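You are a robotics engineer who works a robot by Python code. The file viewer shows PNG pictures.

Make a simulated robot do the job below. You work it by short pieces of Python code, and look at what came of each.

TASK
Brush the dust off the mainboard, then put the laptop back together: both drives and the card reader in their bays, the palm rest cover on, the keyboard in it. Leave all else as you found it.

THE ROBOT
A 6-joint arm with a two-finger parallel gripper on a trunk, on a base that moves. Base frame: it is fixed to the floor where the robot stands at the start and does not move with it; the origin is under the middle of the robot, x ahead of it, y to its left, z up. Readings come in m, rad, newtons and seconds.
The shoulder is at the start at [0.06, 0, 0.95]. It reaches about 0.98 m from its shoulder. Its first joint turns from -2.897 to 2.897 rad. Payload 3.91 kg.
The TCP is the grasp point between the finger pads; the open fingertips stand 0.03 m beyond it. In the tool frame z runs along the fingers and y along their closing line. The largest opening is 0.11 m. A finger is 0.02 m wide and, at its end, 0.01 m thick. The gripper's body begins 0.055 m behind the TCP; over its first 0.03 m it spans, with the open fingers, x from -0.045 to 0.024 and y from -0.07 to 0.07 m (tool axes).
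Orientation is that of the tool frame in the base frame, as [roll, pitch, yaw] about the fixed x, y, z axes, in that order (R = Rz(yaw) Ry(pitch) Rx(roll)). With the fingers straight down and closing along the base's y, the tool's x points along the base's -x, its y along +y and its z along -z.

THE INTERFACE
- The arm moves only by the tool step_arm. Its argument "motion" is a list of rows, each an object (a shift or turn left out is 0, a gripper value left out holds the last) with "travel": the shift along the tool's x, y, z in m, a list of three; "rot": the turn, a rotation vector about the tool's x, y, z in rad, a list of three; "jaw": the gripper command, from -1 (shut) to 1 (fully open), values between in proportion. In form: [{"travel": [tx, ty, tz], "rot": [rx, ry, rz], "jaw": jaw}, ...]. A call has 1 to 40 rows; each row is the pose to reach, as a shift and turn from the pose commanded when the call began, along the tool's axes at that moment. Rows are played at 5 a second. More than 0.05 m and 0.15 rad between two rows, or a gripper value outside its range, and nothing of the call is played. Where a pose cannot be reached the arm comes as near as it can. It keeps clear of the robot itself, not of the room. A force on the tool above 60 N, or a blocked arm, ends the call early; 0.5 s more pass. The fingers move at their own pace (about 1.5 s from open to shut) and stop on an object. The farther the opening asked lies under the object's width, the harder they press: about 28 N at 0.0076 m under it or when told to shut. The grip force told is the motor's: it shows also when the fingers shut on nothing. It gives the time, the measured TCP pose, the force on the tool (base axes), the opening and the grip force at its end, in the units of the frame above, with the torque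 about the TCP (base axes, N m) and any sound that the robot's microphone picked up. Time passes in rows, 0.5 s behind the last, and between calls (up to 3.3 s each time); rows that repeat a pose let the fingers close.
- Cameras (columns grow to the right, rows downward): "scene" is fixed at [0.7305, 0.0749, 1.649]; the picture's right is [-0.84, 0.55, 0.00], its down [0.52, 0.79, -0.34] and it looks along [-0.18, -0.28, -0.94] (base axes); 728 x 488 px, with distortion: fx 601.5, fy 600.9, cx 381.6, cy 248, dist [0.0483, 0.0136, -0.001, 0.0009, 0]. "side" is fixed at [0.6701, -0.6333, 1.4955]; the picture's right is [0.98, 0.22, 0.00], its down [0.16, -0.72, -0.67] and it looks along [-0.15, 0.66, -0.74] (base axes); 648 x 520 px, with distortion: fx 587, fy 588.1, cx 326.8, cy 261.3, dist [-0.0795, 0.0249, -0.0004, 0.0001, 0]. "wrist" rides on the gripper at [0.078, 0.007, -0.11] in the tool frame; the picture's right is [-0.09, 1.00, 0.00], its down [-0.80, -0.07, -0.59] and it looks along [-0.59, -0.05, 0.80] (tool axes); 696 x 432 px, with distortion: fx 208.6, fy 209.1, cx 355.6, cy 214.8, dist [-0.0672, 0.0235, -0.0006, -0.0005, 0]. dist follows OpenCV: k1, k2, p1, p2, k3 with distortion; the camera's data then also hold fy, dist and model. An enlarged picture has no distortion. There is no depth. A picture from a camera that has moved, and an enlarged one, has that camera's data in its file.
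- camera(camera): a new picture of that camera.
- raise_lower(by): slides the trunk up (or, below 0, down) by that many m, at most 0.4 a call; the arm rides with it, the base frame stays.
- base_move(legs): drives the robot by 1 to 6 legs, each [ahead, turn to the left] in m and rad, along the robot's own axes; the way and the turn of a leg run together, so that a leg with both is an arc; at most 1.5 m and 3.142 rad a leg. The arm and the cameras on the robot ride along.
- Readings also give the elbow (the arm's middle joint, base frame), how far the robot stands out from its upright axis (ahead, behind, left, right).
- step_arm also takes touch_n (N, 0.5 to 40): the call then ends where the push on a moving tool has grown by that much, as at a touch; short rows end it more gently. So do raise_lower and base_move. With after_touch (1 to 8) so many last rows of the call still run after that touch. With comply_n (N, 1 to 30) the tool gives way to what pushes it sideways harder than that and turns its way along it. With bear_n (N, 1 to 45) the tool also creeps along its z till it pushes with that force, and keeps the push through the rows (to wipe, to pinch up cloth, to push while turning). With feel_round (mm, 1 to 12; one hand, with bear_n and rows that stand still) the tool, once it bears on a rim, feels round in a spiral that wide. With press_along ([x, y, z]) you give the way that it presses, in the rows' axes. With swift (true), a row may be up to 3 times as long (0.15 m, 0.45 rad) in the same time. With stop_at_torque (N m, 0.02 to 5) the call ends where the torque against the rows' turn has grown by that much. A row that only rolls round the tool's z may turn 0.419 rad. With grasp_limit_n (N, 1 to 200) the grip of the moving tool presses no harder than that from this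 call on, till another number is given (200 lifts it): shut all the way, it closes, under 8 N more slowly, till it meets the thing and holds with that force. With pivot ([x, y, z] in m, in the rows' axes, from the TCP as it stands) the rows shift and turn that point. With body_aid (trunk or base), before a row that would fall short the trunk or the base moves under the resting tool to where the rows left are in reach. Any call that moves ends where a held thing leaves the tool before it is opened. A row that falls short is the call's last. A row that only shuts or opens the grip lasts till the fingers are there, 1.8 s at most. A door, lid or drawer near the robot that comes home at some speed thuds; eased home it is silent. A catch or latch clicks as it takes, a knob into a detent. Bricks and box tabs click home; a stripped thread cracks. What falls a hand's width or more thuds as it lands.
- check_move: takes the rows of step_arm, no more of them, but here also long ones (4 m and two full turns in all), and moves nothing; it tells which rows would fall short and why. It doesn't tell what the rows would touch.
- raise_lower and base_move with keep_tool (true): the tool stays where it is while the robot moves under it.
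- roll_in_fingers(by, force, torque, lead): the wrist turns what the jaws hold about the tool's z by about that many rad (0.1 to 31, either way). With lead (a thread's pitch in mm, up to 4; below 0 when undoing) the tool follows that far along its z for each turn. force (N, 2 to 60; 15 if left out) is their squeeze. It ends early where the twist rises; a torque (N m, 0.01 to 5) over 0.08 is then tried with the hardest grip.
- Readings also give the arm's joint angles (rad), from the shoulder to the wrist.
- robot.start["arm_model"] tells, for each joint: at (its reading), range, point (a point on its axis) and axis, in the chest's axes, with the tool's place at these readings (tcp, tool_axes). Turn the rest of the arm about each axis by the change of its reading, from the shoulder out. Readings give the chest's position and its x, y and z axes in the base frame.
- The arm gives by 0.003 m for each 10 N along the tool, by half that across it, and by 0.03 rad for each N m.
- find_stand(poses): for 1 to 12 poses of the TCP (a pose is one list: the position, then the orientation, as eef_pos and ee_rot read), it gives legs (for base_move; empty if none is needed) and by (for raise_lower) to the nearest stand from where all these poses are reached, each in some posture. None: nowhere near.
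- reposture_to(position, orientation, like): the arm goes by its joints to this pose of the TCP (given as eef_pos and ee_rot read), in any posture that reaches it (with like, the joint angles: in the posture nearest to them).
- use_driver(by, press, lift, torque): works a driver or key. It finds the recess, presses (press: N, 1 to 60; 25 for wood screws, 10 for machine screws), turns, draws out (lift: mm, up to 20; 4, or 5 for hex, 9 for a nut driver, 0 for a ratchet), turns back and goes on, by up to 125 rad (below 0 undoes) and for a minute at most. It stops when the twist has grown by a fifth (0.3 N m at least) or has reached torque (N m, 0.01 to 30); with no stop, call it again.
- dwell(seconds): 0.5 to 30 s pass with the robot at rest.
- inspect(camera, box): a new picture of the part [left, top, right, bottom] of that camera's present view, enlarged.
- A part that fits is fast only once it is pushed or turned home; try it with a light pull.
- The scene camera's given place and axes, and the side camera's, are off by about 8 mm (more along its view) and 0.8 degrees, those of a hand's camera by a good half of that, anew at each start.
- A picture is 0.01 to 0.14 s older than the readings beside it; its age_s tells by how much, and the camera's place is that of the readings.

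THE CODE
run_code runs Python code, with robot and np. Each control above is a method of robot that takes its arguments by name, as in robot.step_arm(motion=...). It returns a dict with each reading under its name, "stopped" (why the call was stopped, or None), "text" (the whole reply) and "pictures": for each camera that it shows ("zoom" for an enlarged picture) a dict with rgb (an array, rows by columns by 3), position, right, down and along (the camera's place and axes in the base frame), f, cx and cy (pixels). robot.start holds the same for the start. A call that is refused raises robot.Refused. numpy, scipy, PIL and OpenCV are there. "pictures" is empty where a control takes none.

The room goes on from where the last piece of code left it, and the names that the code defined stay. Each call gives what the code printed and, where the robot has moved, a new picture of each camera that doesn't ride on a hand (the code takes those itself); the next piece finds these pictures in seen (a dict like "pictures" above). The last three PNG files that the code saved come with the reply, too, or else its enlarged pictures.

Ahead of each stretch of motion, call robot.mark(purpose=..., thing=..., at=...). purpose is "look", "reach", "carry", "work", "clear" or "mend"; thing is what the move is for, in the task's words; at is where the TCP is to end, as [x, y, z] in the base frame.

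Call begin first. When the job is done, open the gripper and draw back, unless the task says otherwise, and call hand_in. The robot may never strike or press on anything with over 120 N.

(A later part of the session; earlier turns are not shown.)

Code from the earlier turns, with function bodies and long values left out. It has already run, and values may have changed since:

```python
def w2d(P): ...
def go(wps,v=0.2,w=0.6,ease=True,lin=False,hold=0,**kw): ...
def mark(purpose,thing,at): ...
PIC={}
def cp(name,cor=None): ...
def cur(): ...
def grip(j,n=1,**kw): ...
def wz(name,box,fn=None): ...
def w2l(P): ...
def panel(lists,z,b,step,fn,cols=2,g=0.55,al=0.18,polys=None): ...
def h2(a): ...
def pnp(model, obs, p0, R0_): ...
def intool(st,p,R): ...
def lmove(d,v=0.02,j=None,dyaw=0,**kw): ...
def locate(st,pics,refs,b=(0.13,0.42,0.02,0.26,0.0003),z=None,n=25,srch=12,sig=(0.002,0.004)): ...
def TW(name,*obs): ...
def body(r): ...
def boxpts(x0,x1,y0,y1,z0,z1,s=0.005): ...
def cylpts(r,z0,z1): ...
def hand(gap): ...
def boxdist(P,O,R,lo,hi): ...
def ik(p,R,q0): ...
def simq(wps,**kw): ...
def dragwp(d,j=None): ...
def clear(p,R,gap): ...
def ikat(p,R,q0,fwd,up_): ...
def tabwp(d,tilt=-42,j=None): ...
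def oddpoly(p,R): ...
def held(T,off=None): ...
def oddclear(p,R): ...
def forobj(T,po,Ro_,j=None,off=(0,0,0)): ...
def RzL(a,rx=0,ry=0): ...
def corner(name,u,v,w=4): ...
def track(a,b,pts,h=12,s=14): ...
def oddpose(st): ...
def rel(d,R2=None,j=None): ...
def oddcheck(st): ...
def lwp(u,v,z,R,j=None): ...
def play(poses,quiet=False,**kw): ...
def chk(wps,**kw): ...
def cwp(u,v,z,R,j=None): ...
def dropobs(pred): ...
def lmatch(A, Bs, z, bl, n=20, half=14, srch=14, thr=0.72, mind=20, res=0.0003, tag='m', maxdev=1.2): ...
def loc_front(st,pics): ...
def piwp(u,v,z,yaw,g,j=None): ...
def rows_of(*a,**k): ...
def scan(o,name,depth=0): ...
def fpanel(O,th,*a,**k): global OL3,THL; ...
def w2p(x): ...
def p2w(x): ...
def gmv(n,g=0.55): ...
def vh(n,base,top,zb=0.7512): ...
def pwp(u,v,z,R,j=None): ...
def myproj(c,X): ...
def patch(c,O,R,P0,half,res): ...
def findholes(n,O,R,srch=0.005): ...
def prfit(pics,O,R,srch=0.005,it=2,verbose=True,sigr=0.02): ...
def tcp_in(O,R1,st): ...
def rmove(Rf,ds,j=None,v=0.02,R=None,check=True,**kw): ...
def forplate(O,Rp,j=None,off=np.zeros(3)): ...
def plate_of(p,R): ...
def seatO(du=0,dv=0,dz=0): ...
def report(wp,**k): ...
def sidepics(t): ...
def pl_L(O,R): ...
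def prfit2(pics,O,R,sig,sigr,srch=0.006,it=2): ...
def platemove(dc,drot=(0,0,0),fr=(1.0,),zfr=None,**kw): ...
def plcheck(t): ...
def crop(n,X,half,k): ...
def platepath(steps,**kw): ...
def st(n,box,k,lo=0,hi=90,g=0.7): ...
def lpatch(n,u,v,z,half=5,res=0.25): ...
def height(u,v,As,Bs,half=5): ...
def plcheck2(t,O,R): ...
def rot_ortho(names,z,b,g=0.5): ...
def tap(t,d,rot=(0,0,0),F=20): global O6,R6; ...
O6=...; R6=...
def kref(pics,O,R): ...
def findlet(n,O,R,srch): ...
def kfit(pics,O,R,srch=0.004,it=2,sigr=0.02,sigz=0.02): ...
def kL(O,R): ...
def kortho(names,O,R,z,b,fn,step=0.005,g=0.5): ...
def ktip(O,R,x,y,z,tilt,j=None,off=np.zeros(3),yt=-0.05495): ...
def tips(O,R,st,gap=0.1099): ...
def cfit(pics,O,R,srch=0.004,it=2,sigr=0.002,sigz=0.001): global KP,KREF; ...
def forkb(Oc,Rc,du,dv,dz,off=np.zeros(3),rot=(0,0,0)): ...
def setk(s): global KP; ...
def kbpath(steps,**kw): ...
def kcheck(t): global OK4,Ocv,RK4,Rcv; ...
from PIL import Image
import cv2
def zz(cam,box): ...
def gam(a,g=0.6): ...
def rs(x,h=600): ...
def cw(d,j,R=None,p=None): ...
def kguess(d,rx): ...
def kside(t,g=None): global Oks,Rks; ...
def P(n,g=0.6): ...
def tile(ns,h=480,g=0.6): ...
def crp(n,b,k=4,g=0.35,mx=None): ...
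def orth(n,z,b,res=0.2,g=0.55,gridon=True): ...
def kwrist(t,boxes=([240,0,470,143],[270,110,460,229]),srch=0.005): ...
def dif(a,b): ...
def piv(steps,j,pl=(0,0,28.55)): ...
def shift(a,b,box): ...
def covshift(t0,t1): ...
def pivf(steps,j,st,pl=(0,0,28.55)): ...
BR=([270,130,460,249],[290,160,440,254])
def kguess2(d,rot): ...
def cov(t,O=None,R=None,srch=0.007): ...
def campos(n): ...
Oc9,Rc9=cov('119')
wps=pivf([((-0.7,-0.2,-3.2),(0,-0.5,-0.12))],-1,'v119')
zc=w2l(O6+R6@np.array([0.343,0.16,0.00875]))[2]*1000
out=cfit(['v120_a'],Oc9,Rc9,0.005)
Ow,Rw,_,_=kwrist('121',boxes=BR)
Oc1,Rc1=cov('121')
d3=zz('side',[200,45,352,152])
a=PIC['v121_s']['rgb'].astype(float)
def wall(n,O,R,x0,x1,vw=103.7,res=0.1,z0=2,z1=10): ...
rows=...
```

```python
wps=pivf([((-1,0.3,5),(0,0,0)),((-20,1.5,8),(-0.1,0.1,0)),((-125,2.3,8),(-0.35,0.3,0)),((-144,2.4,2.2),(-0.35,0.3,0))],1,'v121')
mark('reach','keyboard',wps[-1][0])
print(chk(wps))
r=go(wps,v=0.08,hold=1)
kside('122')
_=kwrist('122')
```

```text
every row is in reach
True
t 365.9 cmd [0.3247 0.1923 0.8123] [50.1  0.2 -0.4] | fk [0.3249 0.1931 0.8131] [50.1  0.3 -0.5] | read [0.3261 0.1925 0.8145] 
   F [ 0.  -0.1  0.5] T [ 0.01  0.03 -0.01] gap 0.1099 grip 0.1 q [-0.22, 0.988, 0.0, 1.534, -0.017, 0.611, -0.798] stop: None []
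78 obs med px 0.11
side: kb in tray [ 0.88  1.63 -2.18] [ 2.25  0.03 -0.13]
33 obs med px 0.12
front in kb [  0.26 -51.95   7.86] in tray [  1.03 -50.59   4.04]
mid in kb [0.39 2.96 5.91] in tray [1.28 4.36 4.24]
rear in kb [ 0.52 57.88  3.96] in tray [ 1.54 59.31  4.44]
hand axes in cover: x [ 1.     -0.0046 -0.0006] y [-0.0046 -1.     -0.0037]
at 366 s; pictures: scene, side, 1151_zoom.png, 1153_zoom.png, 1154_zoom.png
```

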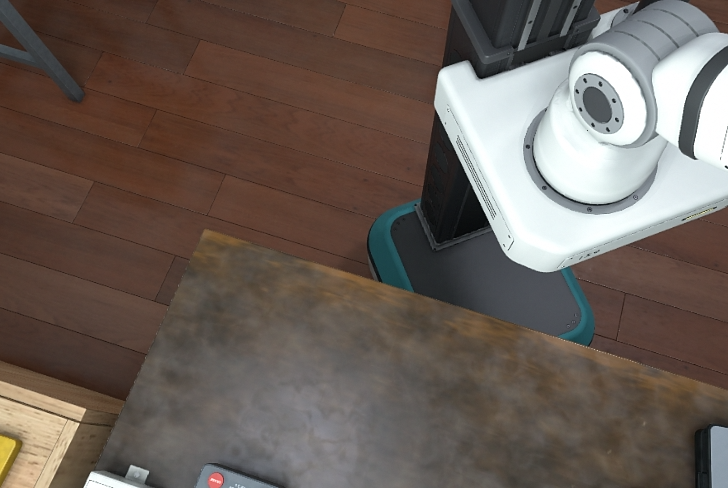

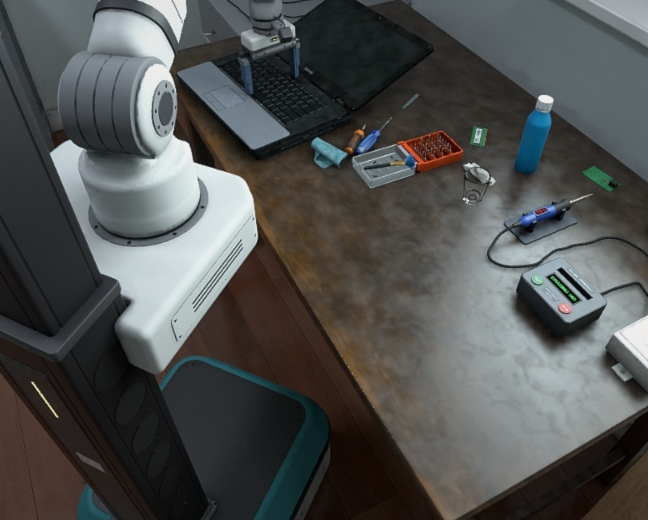

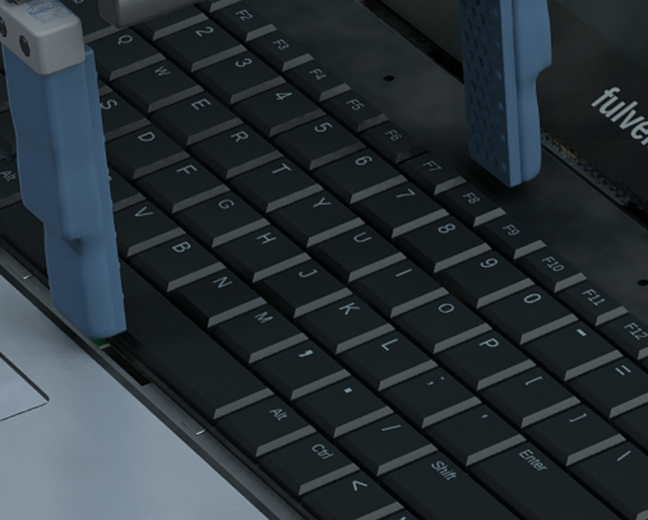

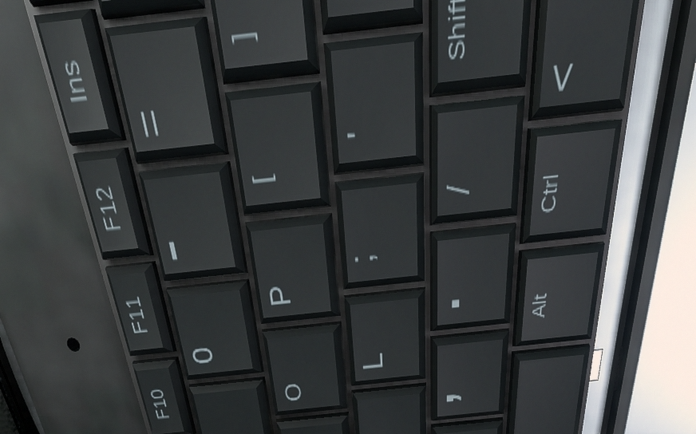

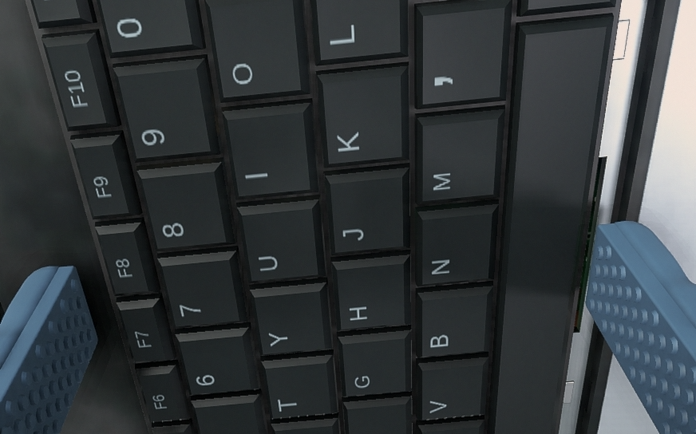

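```python
wps=pivf([((0,-3.0,-2.9),(0,0,0)),((-0.1,-9.6,-2.9),(0,0,-0.1))],1,'v122')
mark('work','keyboard',wps[-1][0])
r=go(wps,v=0.006,w=0.05,lin=True,touch_n=4)
kside('123',kguess2([0.5,-3.6,-4.3],[0.3,0,-0.35]))
_=kwrist('123')
sidepics('123'); Oc3,Rc3=cov('123')
d3=zz('side',[200,45,352,152]); Image.fromarray(gam(d3['rgb'])).resize((1296,1040),Image.LANCZOS).save('b.png')
Image.fromarray(np.hstack([P('v123_a'),P('v123_b')])).save('a.png')
```

```text
t 368.4 cmd [0.3261 0.1836 0.8101] [50.   0.3 -0.5] | fk [0.3269 0.1846 0.8105] [50.   0.4 -0.4] | read [0.3272 0.1843 0.8115] 
   F [-0.7  0.9 -0.2] T [0.02 0.01 0.  ] gap 0.1099 grip 0.1 q [-0.229, 0.981, 0.0, 1.562, -0.017, 0.588, -0.787] stop: None []
79 obs med px 0.1
side: kb in tray [ 0.59 -2.88 -2.3 ] [ 2.2   0.01 -0.31]
31 obs med px 0.12
front in kb [  1.51 -55.73   5.7 ] in tray [  1.8  -58.8    1.66]
mid in kb [ 1.51 -0.81  3.91] in tray [ 2.09 -3.85  1.98]
rear in kb [ 1.5  54.11  2.12] in tray [ 2.38 51.1   2.29]
hand axes in cover: x [ 1.     -0.0053 -0.0008] y [-0.0053 -1.     -0.0058]
14 obs med px 0.29
123 cover centre shift [-2.17 -3.02 -0.97] rot [-0.14  0.07 -0.27]
at 368 s; pictures: scene, side, b.png, a.png
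```

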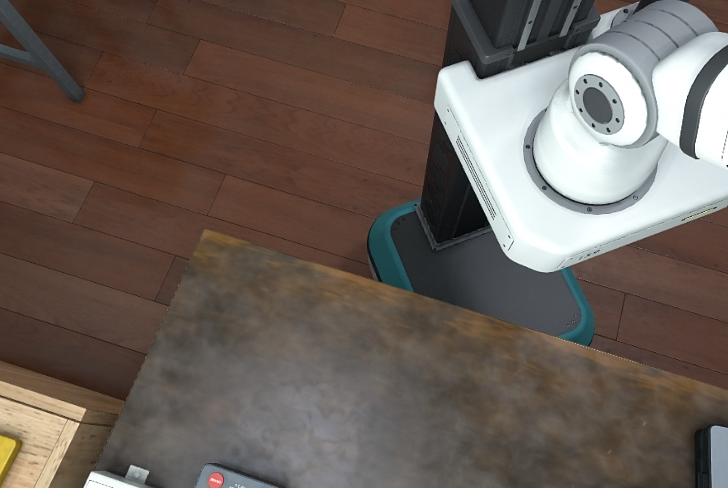

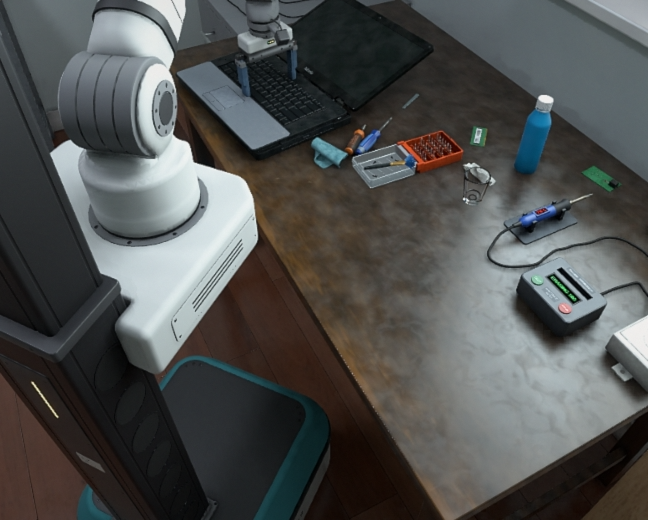

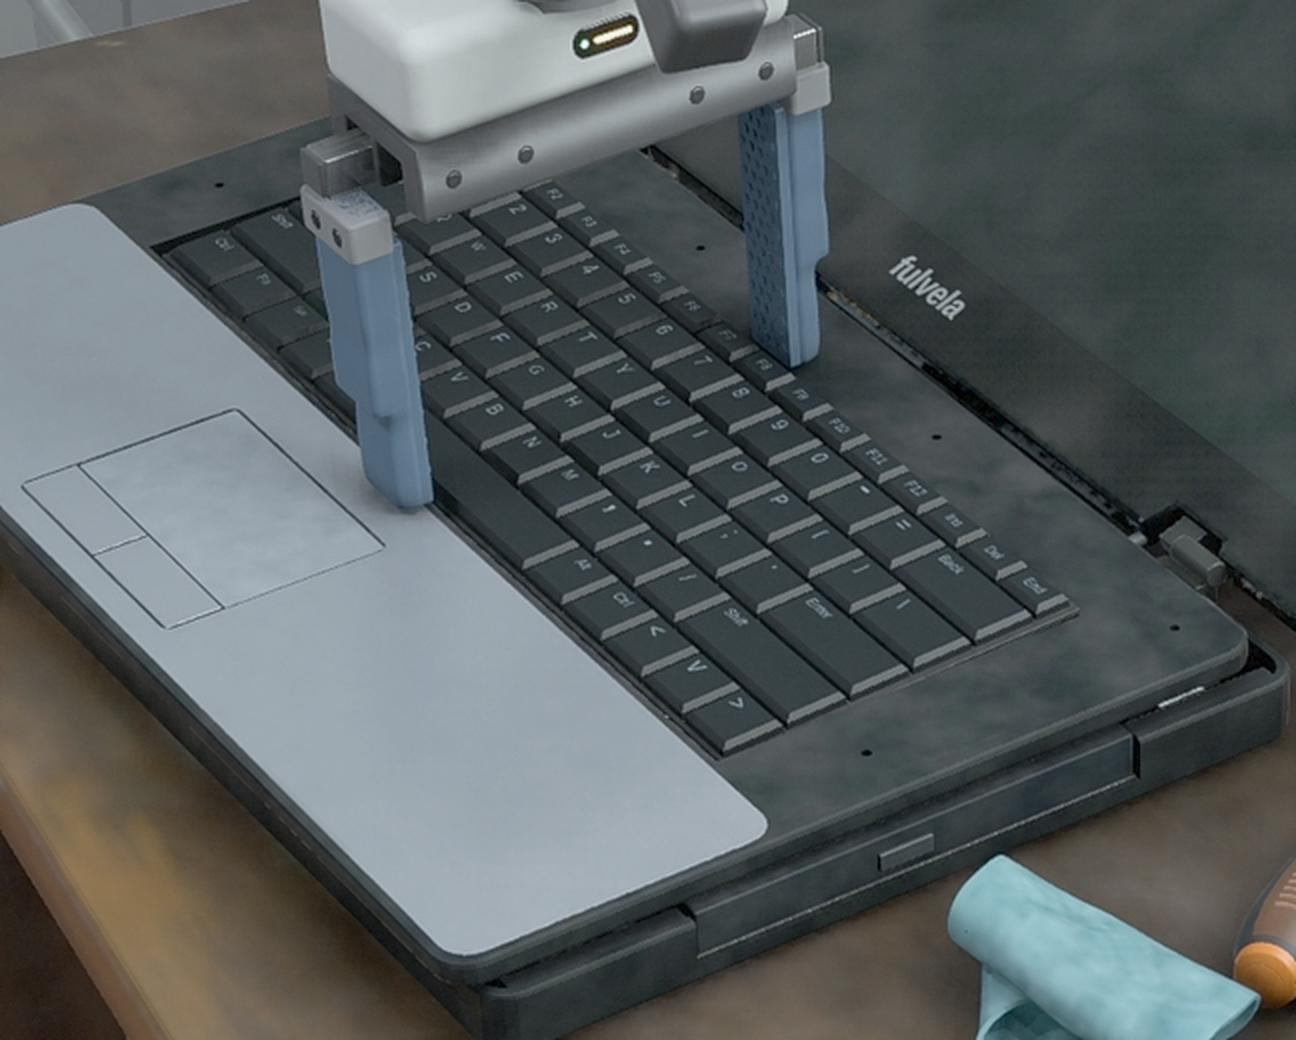

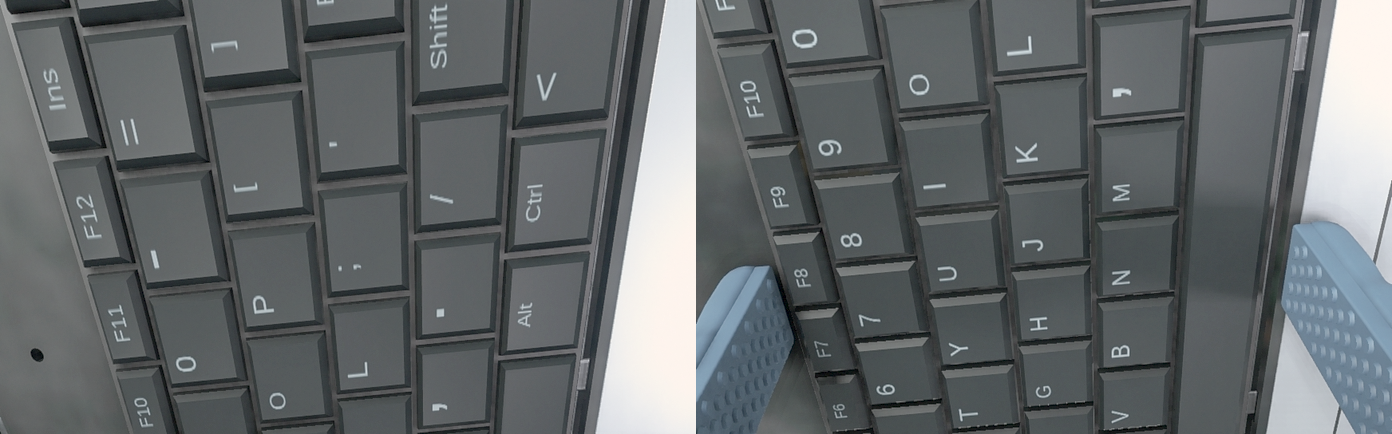

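```python
wps=piv([((0,-1.5,-0.2),(0,0,0))],1)
r=go(wps,v=0.004,w=0.05,lin=True,touch_n=4)
kside('124',kguess2([0.5,-3.9,-4.0],[0.6,0,-0.33]))
_=kwrist('124')
sidepics('124'); Oc4,Rc4=cov('124')
d3=zz('side',[200,45,352,152]); Image.fromarray(gam(d3['rgb'])).resize((1296,1040),Image.LANCZOS).save('b.png')
Image.fromarray(np.hstack([P('v124_a'),P('v124_b')])).save('a.png')
```

```text
t 369.6 cmd [0.3263 0.1821 0.8099] [50.   0.3 -0.5] | fk [0.326  0.1815 0.8105] [50.   0.4 -0.4] | read [0.327  0.1821 0.8111] 
   F [ 0.3  0.2 -0.7] T [ 0.03 -0.05 -0.02] gap 0.1099 grip 0.1 q [-0.234, 0.979, 0.0, 1.567, -0.017, 0.585, -0.782] stop: None []
81 obs med px 0.12
side: kb in tray [-0.02 -5.72 -2.37] [ 2.21 -0.02  0.05]
31 obs med px 0.13
front in kb [  0.83 -55.71   5.75] in tray [  0.86 -61.61   1.62]
mid in kb [ 1.14 -0.79  3.94] in tray [ 1.12 -6.66  1.93]
rear in kb [ 1.45 54.13  2.12] in tray [ 1.37 48.29  2.24]
hand axes in cover: x [ 1.     -0.0047 -0.0011] y [-0.0047 -1.     -0.0057]
15 obs med px 0.29
124 cover centre shift [-2.54 -5.87 -1.01] rot [-0.15  0.03  0.1 ]
at 370 s; pictures: scene, side, b.png, a.png
```

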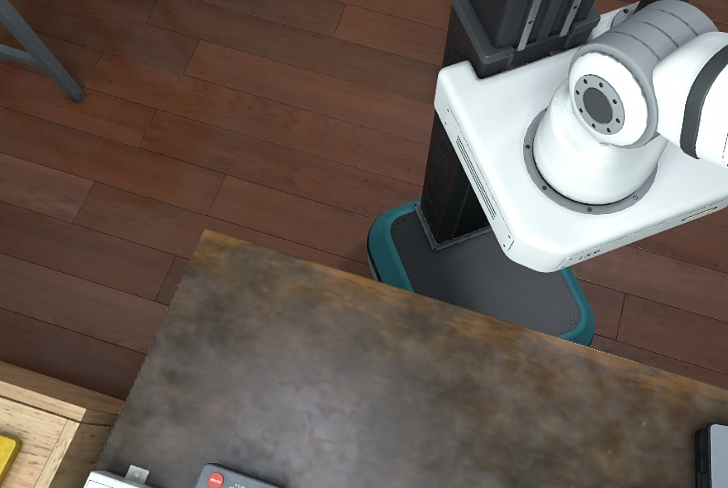

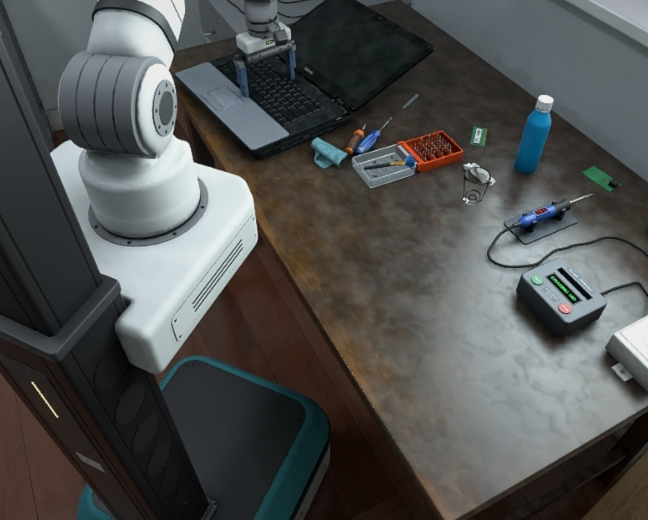

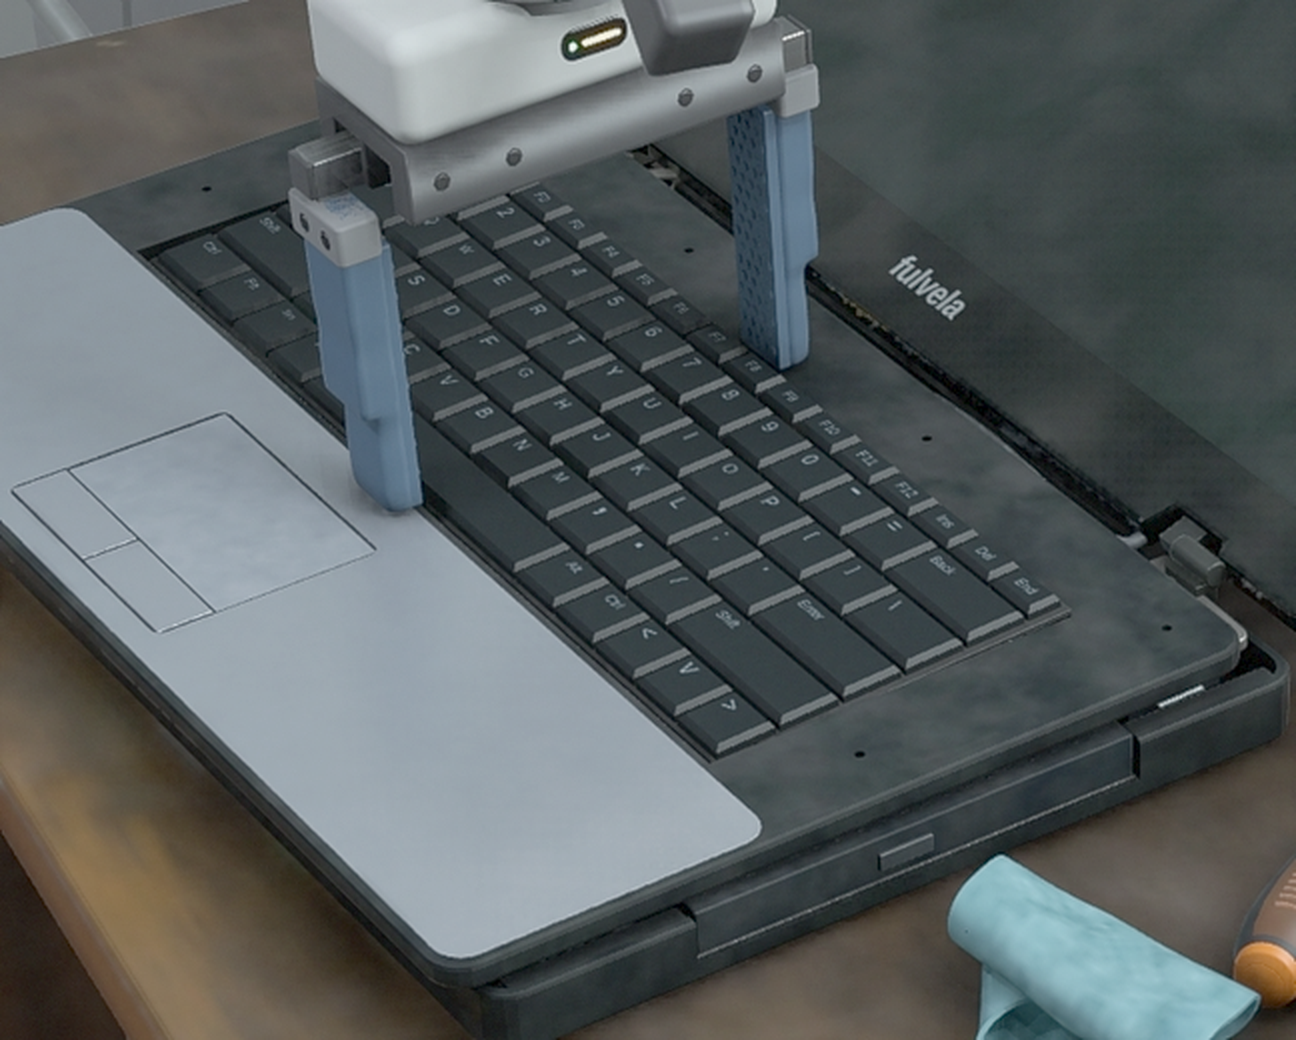

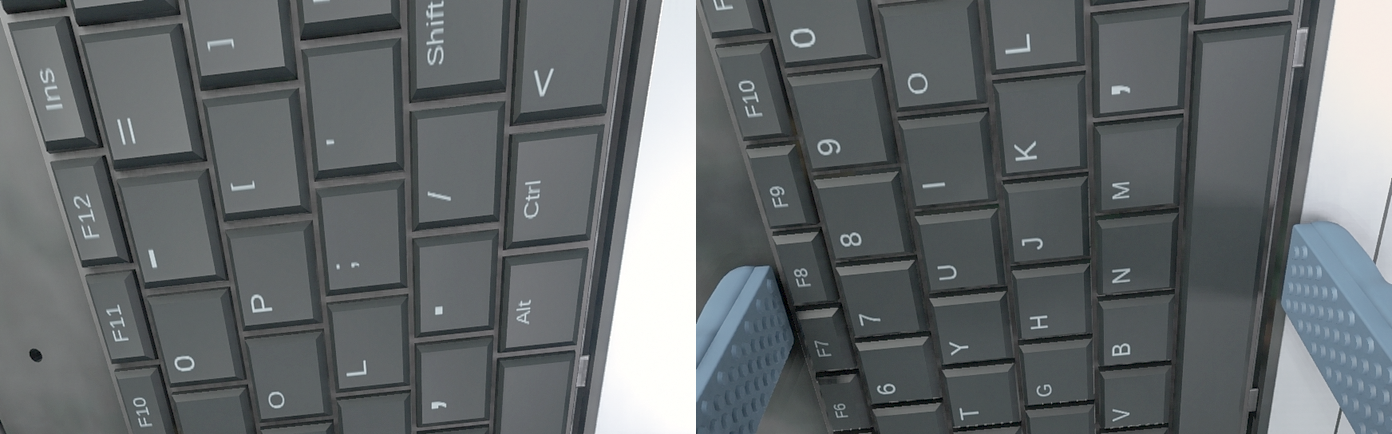

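```python
wz('v124_s',[420,105,455,140]); wz('v124_t',[410,205,440,235]); wz('v124_r',[255,100,310,170])
def br(n,mx=110): return (255*np.clip(PIC[n]['rgb'].astype(float)/mx,0,1)**0.6).astype(np.uint8)
Image.fromarray(br('v124_s',140)).resize((1392,868),Image.LANCZOS).save('a.png')
Image.fromarray(np.hstack([br('v124_t'),br('v124_r')])).save('b.png')
d1=zz('side',[312,104,336,126]); d2=zz('side',[270,120,294,140])
Image.fromarray(np.hstack([gam(d1['rgb'],0.45),gam(d2['rgb'],0.45)])).save('c.png')
```

```text
at 370 s; pictures: a.png, b.png, c.png
```

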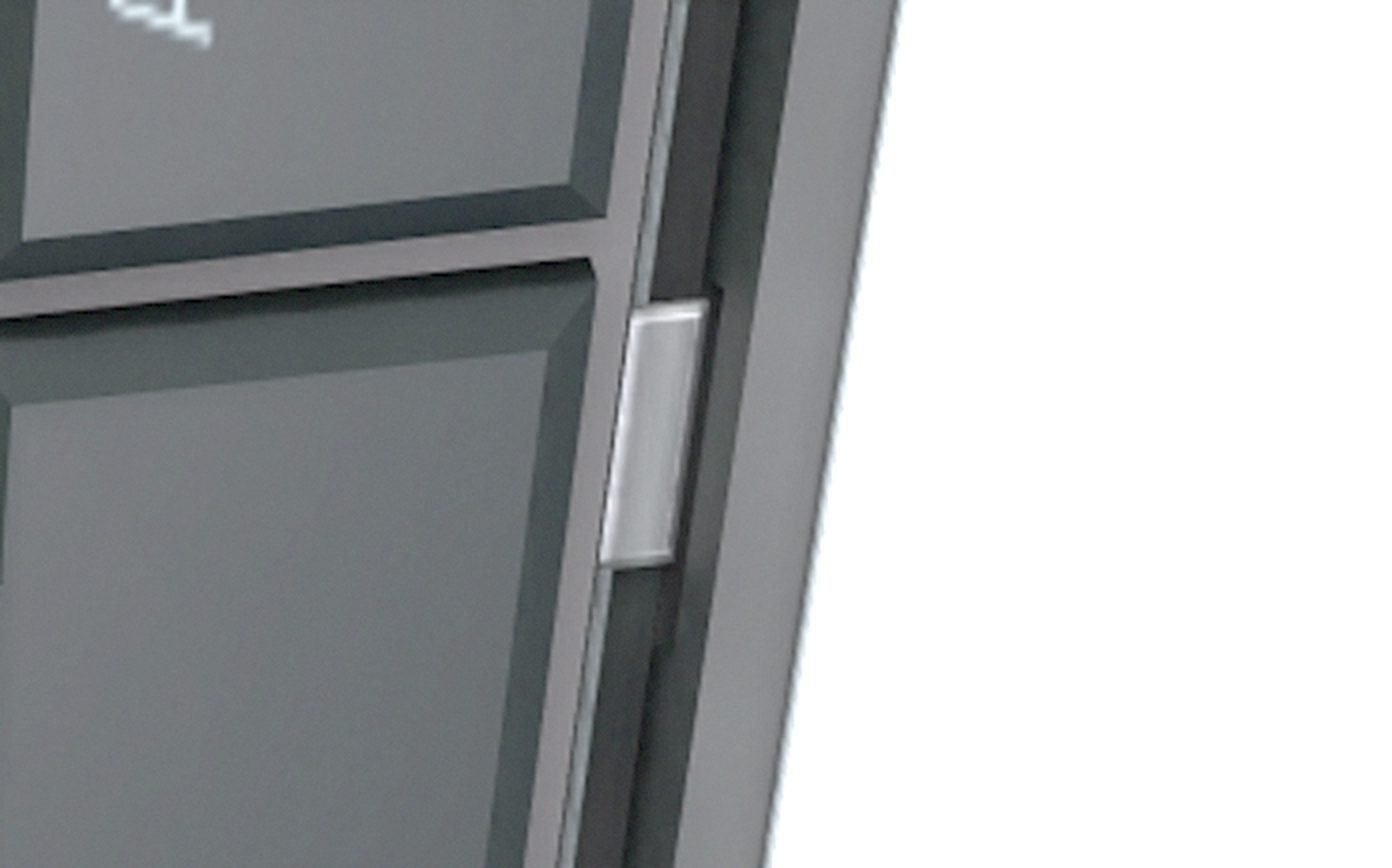

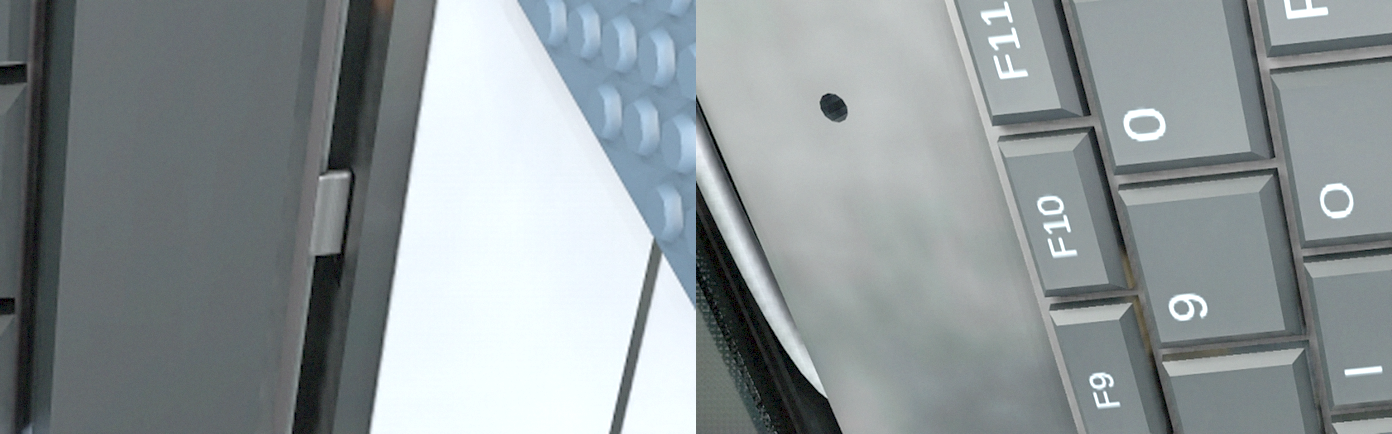

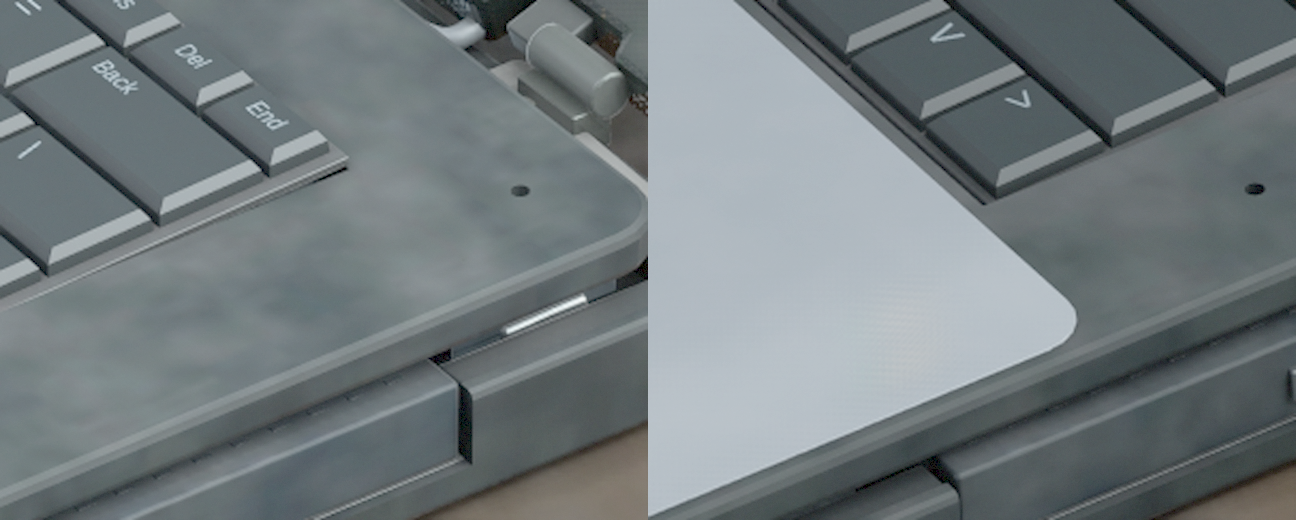

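```python
wps=pivf([((0,1.2,-0.4),(-0.5,0,0)),((0,1.6,-2.6),(-0.9,0,0))],1,'v124')
mark('mend','palm rest cover',w2d(cur()[0]+R6@np.array([0.0012,0.009,-0.002])))
r=go(wps,v=0.006,w=0.06,lin=True,touch_n=2.5)
wps=piv([((1.2,8.0,0),(0,0,0))],1)
r=go(wps,v=0.007,w=0.06,lin=True,bear_n=2.5)
sidepics('125'); Oc5,Rc5=cov('125')
kside('125',kguess2([1.0,0.6,-2.4],[2.2,0,0]))
_=kwrist('125')
d3=zz('side',[200,45,352,152]); Image.fromarray(gam(d3['rgb'])).resize((1296,1040),Image.LANCZOS).save('b.png')
```

```text
t 371.5 cmd [0.3267 0.1827 0.8082] [50.  -0.2 -0.2] | fk [0.3267 0.1827 0.8082] [50.  -0.2 -0.2] | read [0.3265 0.1829 0.8091] 
   F [-0.2 -0.2  1.3] T [-0.01 -0.    0.  ] gap 0.1098 grip 0.1 q [-0.23, 0.988, 0.0, 1.555, -0.007, 0.599, -0.794] stop: stopped in row 6: the force on the tool changed by as much as was asked; the commanded pose now lies on the row's line, as far along as the tool got ["stopped in row 6: the force on the tool changed by as much as was asked; the commanded pose now lies on the row's line, as far along as the tool got"]
t 373.6 cmd [0.3264 0.1897 0.8093] [50.2  0.  -0. ] | fk [0.3264 0.1897 0.8093] [50.2  0.  -0. ] | read [0.3279 0.1901 0.8101] 
   F [-1.9 -3.7  3.5] T [-0.05  0.04  0.06] gap 0.1099 grip 0.1 q [-0.22, 0.993, 0.0, 1.539, -0.003, 0.606, -0.81] stop: None []
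14 obs med px 0.29
125 cover centre shift [-1.58 -2.25 -0.97] rot [-0.25  0.17  0.17]
74 obs med px 0.1
side: kb in tray [ 0.91 -0.18 -2.49] [ 2.11  0.12 -0.13]
31 obs med px 0.11
front in kb [  1.41 -53.81   4.49] in tray [  2.2  -54.12   0.41]
mid in kb [1.48 1.09 2.23] in tray [2.4  0.83 0.17]
rear in kb [ 1.56 56.   -0.04] in tray [ 2.6  55.78 -0.07]
hand axes in cover: x [ 1.     -0.0036 -0.0014] y [-0.0036 -1.      0.0043]
at 374 s; pictures: scene, side, b.png
```

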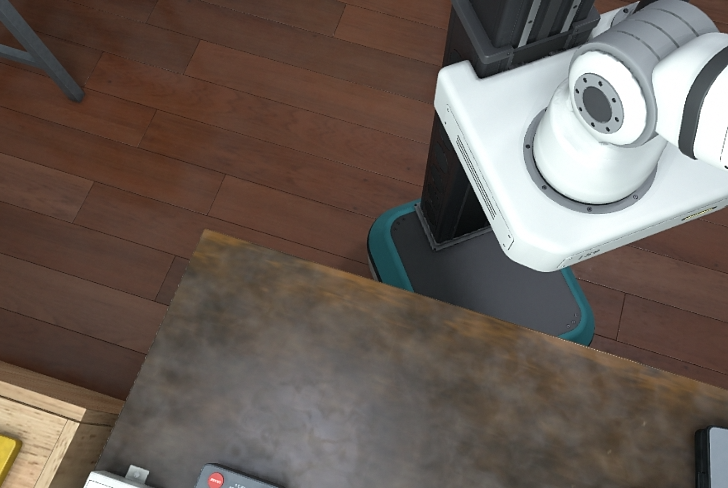

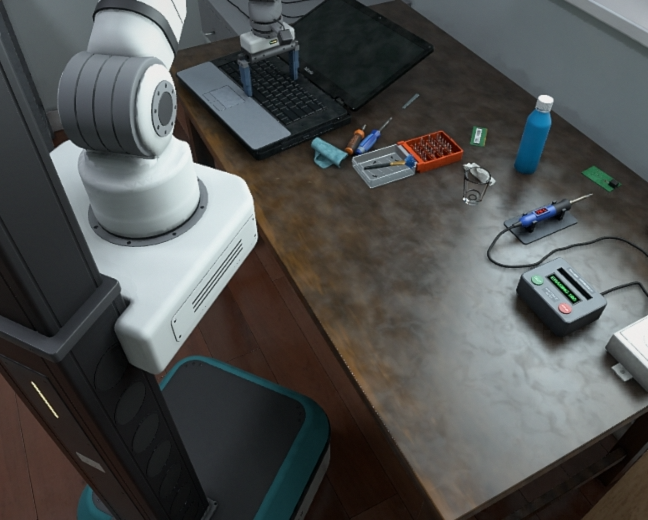

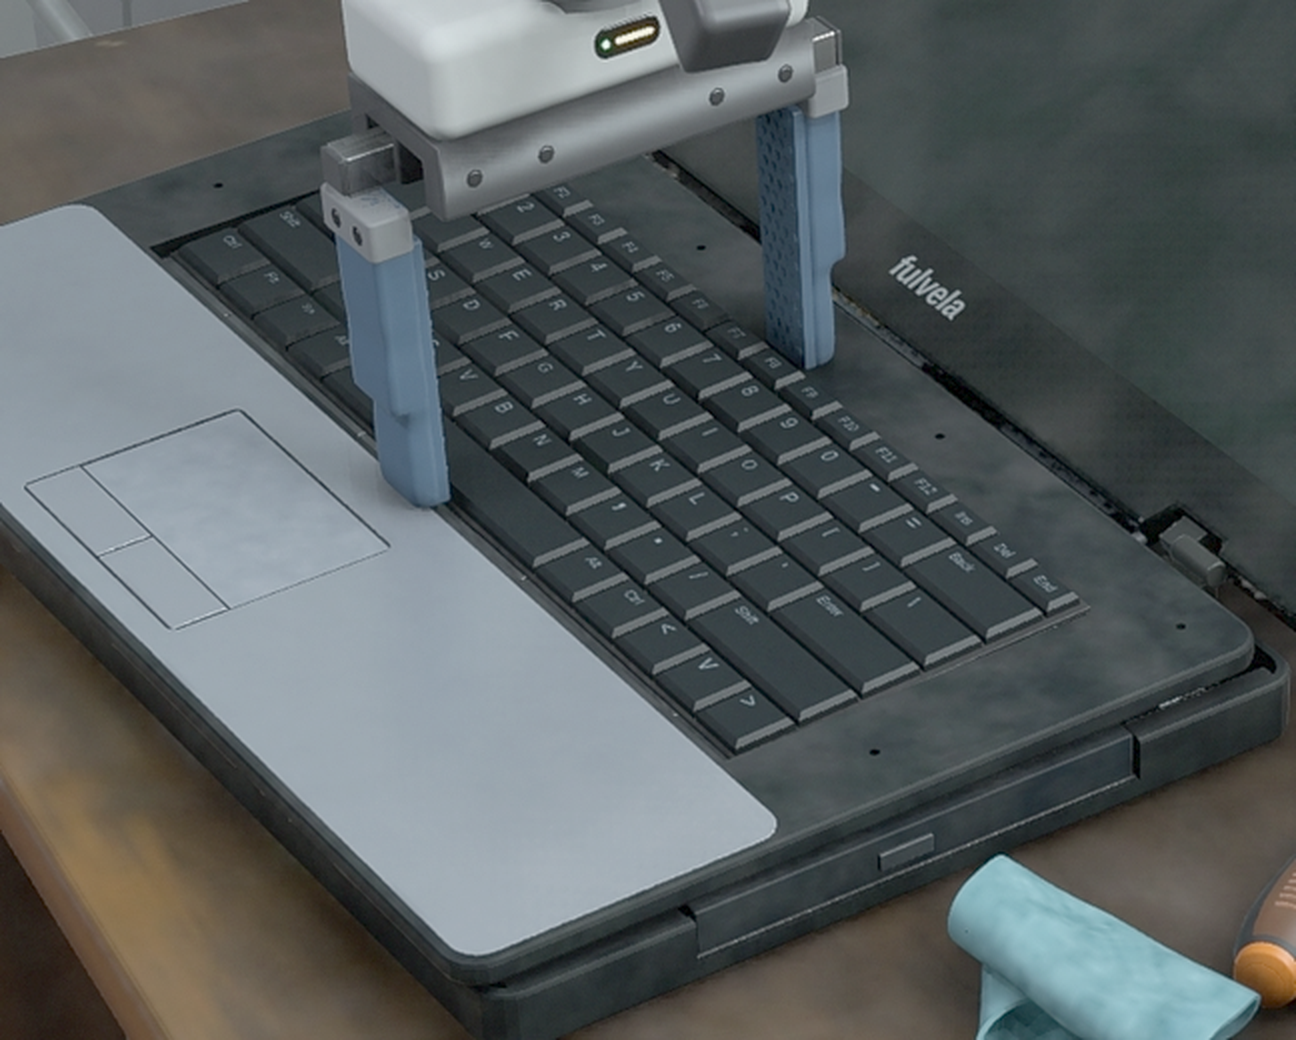

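```python
wps=pivf([((-0.3,-1.0,2.0),(0.5,0,0)),((-0.8,-5.0,1.8),(0.5,0,0))],1,'v125')
mark('work','keyboard',wps[-1][0])
r=go(wps,v=0.006,w=0.06,lin=True)
sidepics('126'); Oc6,Rc6=cov('126')
kside('126',kguess2([0.8,-2.4,-2.4],[2.2,0,0]))
_=kwrist('126')
wz('v126_s',[420,105,455,140])
Image.fromarray(br('v126_s',140)).save('a.png')
```

```text
t 375.3 cmd [0.3263 0.1843 0.8111] [50.2  0.4 -0.4] | fk [0.3271 0.1864 0.8109] [50.1  0.1 -0.2] | read [0.3289 0.1863 0.8107] 
   F [ 0.1  0.7 -0.4] T [0.01 0.01 0.  ] gap 0.1099 grip 0.1 q [-0.225, 0.984, 0.0, 1.553, -0.009, 0.6, -0.799] stop: None []
14 obs med px 0.29
126 cover centre shift [-1.64 -2.46 -0.97] rot [-0.16  0.09  0.19]
79 obs med px 0.11
side: kb in tray [ 1.01 -2.25 -2.37] [2.17 0.05 0.1 ]
31 obs med px 0.12
front in kb [  1.16 -55.66   5.77] in tray [  2.28 -58.09   1.69]
mid in kb [ 1.5  -0.76  3.48] in tray [ 2.52 -3.14  1.47]
rear in kb [ 1.84 54.14  1.19] in tray [ 2.76 51.81  1.26]
hand axes in cover: x [ 1.     -0.0044 -0.0002] y [-0.0044 -1.      0.0039]
at 375 s; pictures: scene, side, a.png
```

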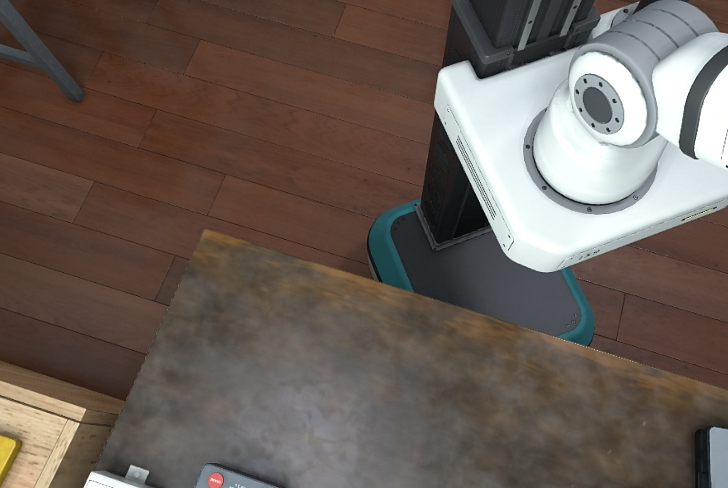

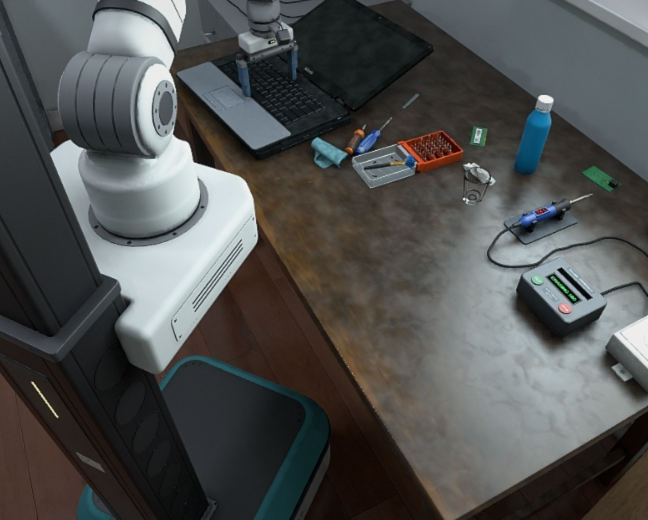

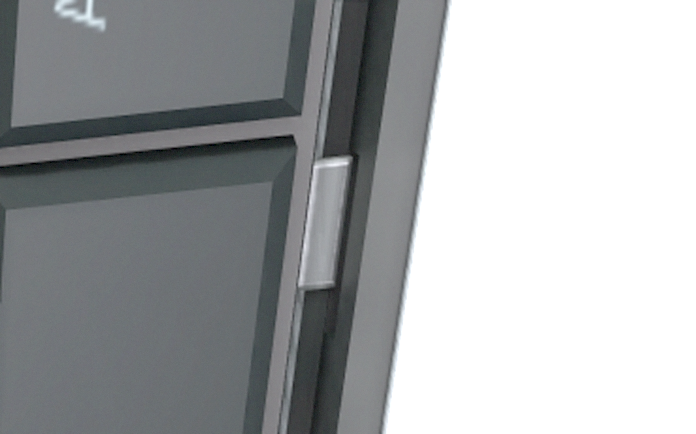

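```python
wps=pivf([((0,0.8,6.5),(0.1,0,0)),((0,5,10),(0.2,0,0)),((-1,30,10),(0.2,0,0)),((-1.5,49,6.3),(0.2,0,0))],1,'v126')
wps=[(w[0],w[1],j) for w,j in zip(wps,(1,-0.3,-1,-1))]
mark('reach','keyboard',wps[-1][0])
print(chk(wps))
r=go(wps,v=0.03,hold=2)
kside('127')
_=kwrist('127',boxes=([340,0,570,143],[340,110,530,229]))
d3=zz('side',[235,35,335,115]); Image.fromarray(gam(d3['rgb'])).save('b.png')
```

```text
every row is in reach
True
t 378.2 cmd [0.319  0.2346 0.8177] [50.1  0.2 -0.3] | fk [0.3187 0.2364 0.8162] [50.  -0.2 -0.1] | read [0.3198 0.2365 0.8168] 
   F [-0.3  0.5 -0.2] T [ 0.   -0.01 -0.01] gap 0.0 grip 20.0 q [-0.171, 1.045, 0.0, 1.386, -0.005, 0.71, -0.855] stop: None ['mean force: [-0.07, 0.48, -0.18]']
90 obs med px 0.13
side: kb in tray [ 1.08 -2.84 -2.31] [2.16 0.05 0.16]
30 obs med px 0.09
front in kb [-0.24 -3.8   9.26] in tray [ 0.86 -6.99  7.2 ]
mid in kb [ 0.15 51.1   6.84] in tray [ 1.1  47.96  6.85]
rear in kb [  0.54 105.99   4.42] in tray [  1.34 102.91   6.5 ]
hand axes in cover: x [ 1.     -0.0044  0.0005] y [-0.0044 -1.      0.0063]
at 378 s; pictures: scene, side, b.png
```

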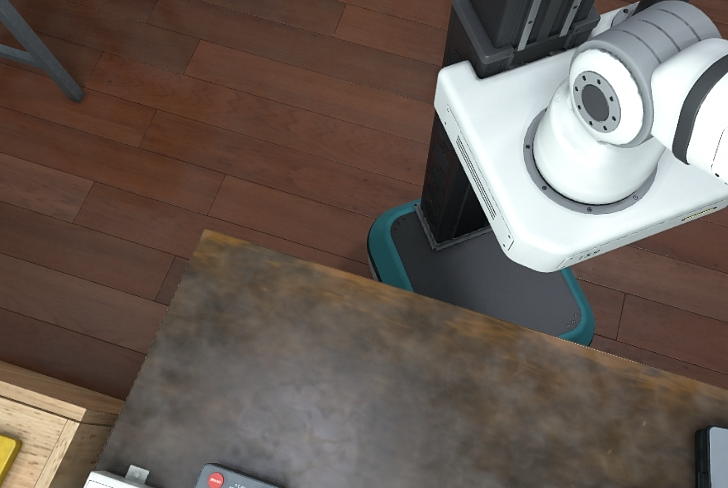

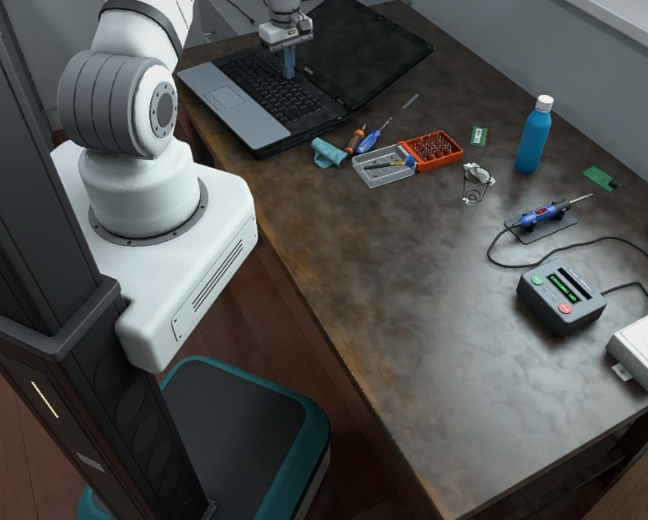

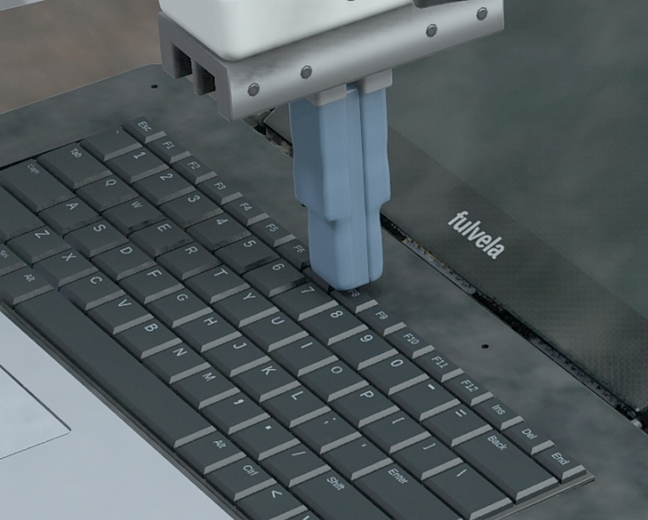

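```python
wps=pivf([((0,-3.0,-1.2),(0.2,0,0)),((0,-4.0,-16),(0.2,0,0))],-1,'v127')
mark('work','keyboard',wps[-1][0])
r=go(wps,v=0.008,w=0.06,lin=True,touch_n=27)
sidepics('128'); Oc8,Rc8=cov('128')
kside('128',kguess2([1.0,-3.2,-3.6],[1.0,0,0.1]))
_=kwrist('128',boxes=([340,0,570,143],[340,110,530,229]))
d3=zz('side',[200,45,352,152]); Image.fromarray(gam(d3['rgb'])).resize((1296,1040),Image.LANCZOS).save('b.png')
```

```text
t 381.2 cmd [0.3193 0.2325 0.8001] [50.  -0.  -0.2] | fk [0.3208 0.235  0.8108] [50.   0.2 -0. ] | read [0.321  0.2341 0.8109] 
   F [ 4.2 -3.1 20.8] T [-0.15 -0.02 -0.04] gap 0.0 grip 19.8 q [-0.173, 1.058, 0.0, 1.388, -0.003, 0.691, -0.855] stop: None ['heard: pop']
14 obs med px 0.3
128 cover centre shift [-1.87 -2.65 -1.12] rot [-0.38  0.35  0.11]
90 obs med px 0.13
side: kb in tray [ 1.03 -3.19 -4.81] [-0.24  0.3   0.08]
28 obs med px 0.1
front in kb [ 0.23 -6.17  4.84] in tray [ 1.29 -9.34  0.46]
mid in kb [ 0.56 48.78  4.95] in tray [ 1.55 45.61  0.34]
rear in kb [  0.89 103.73   5.06] in tray [  1.8  100.56   0.21]
hand axes in cover: x [ 1.     -0.0046 -0.0046] y [-0.0046 -1.      0.0022]
at 381 s; pictures: scene, side, b.png
```

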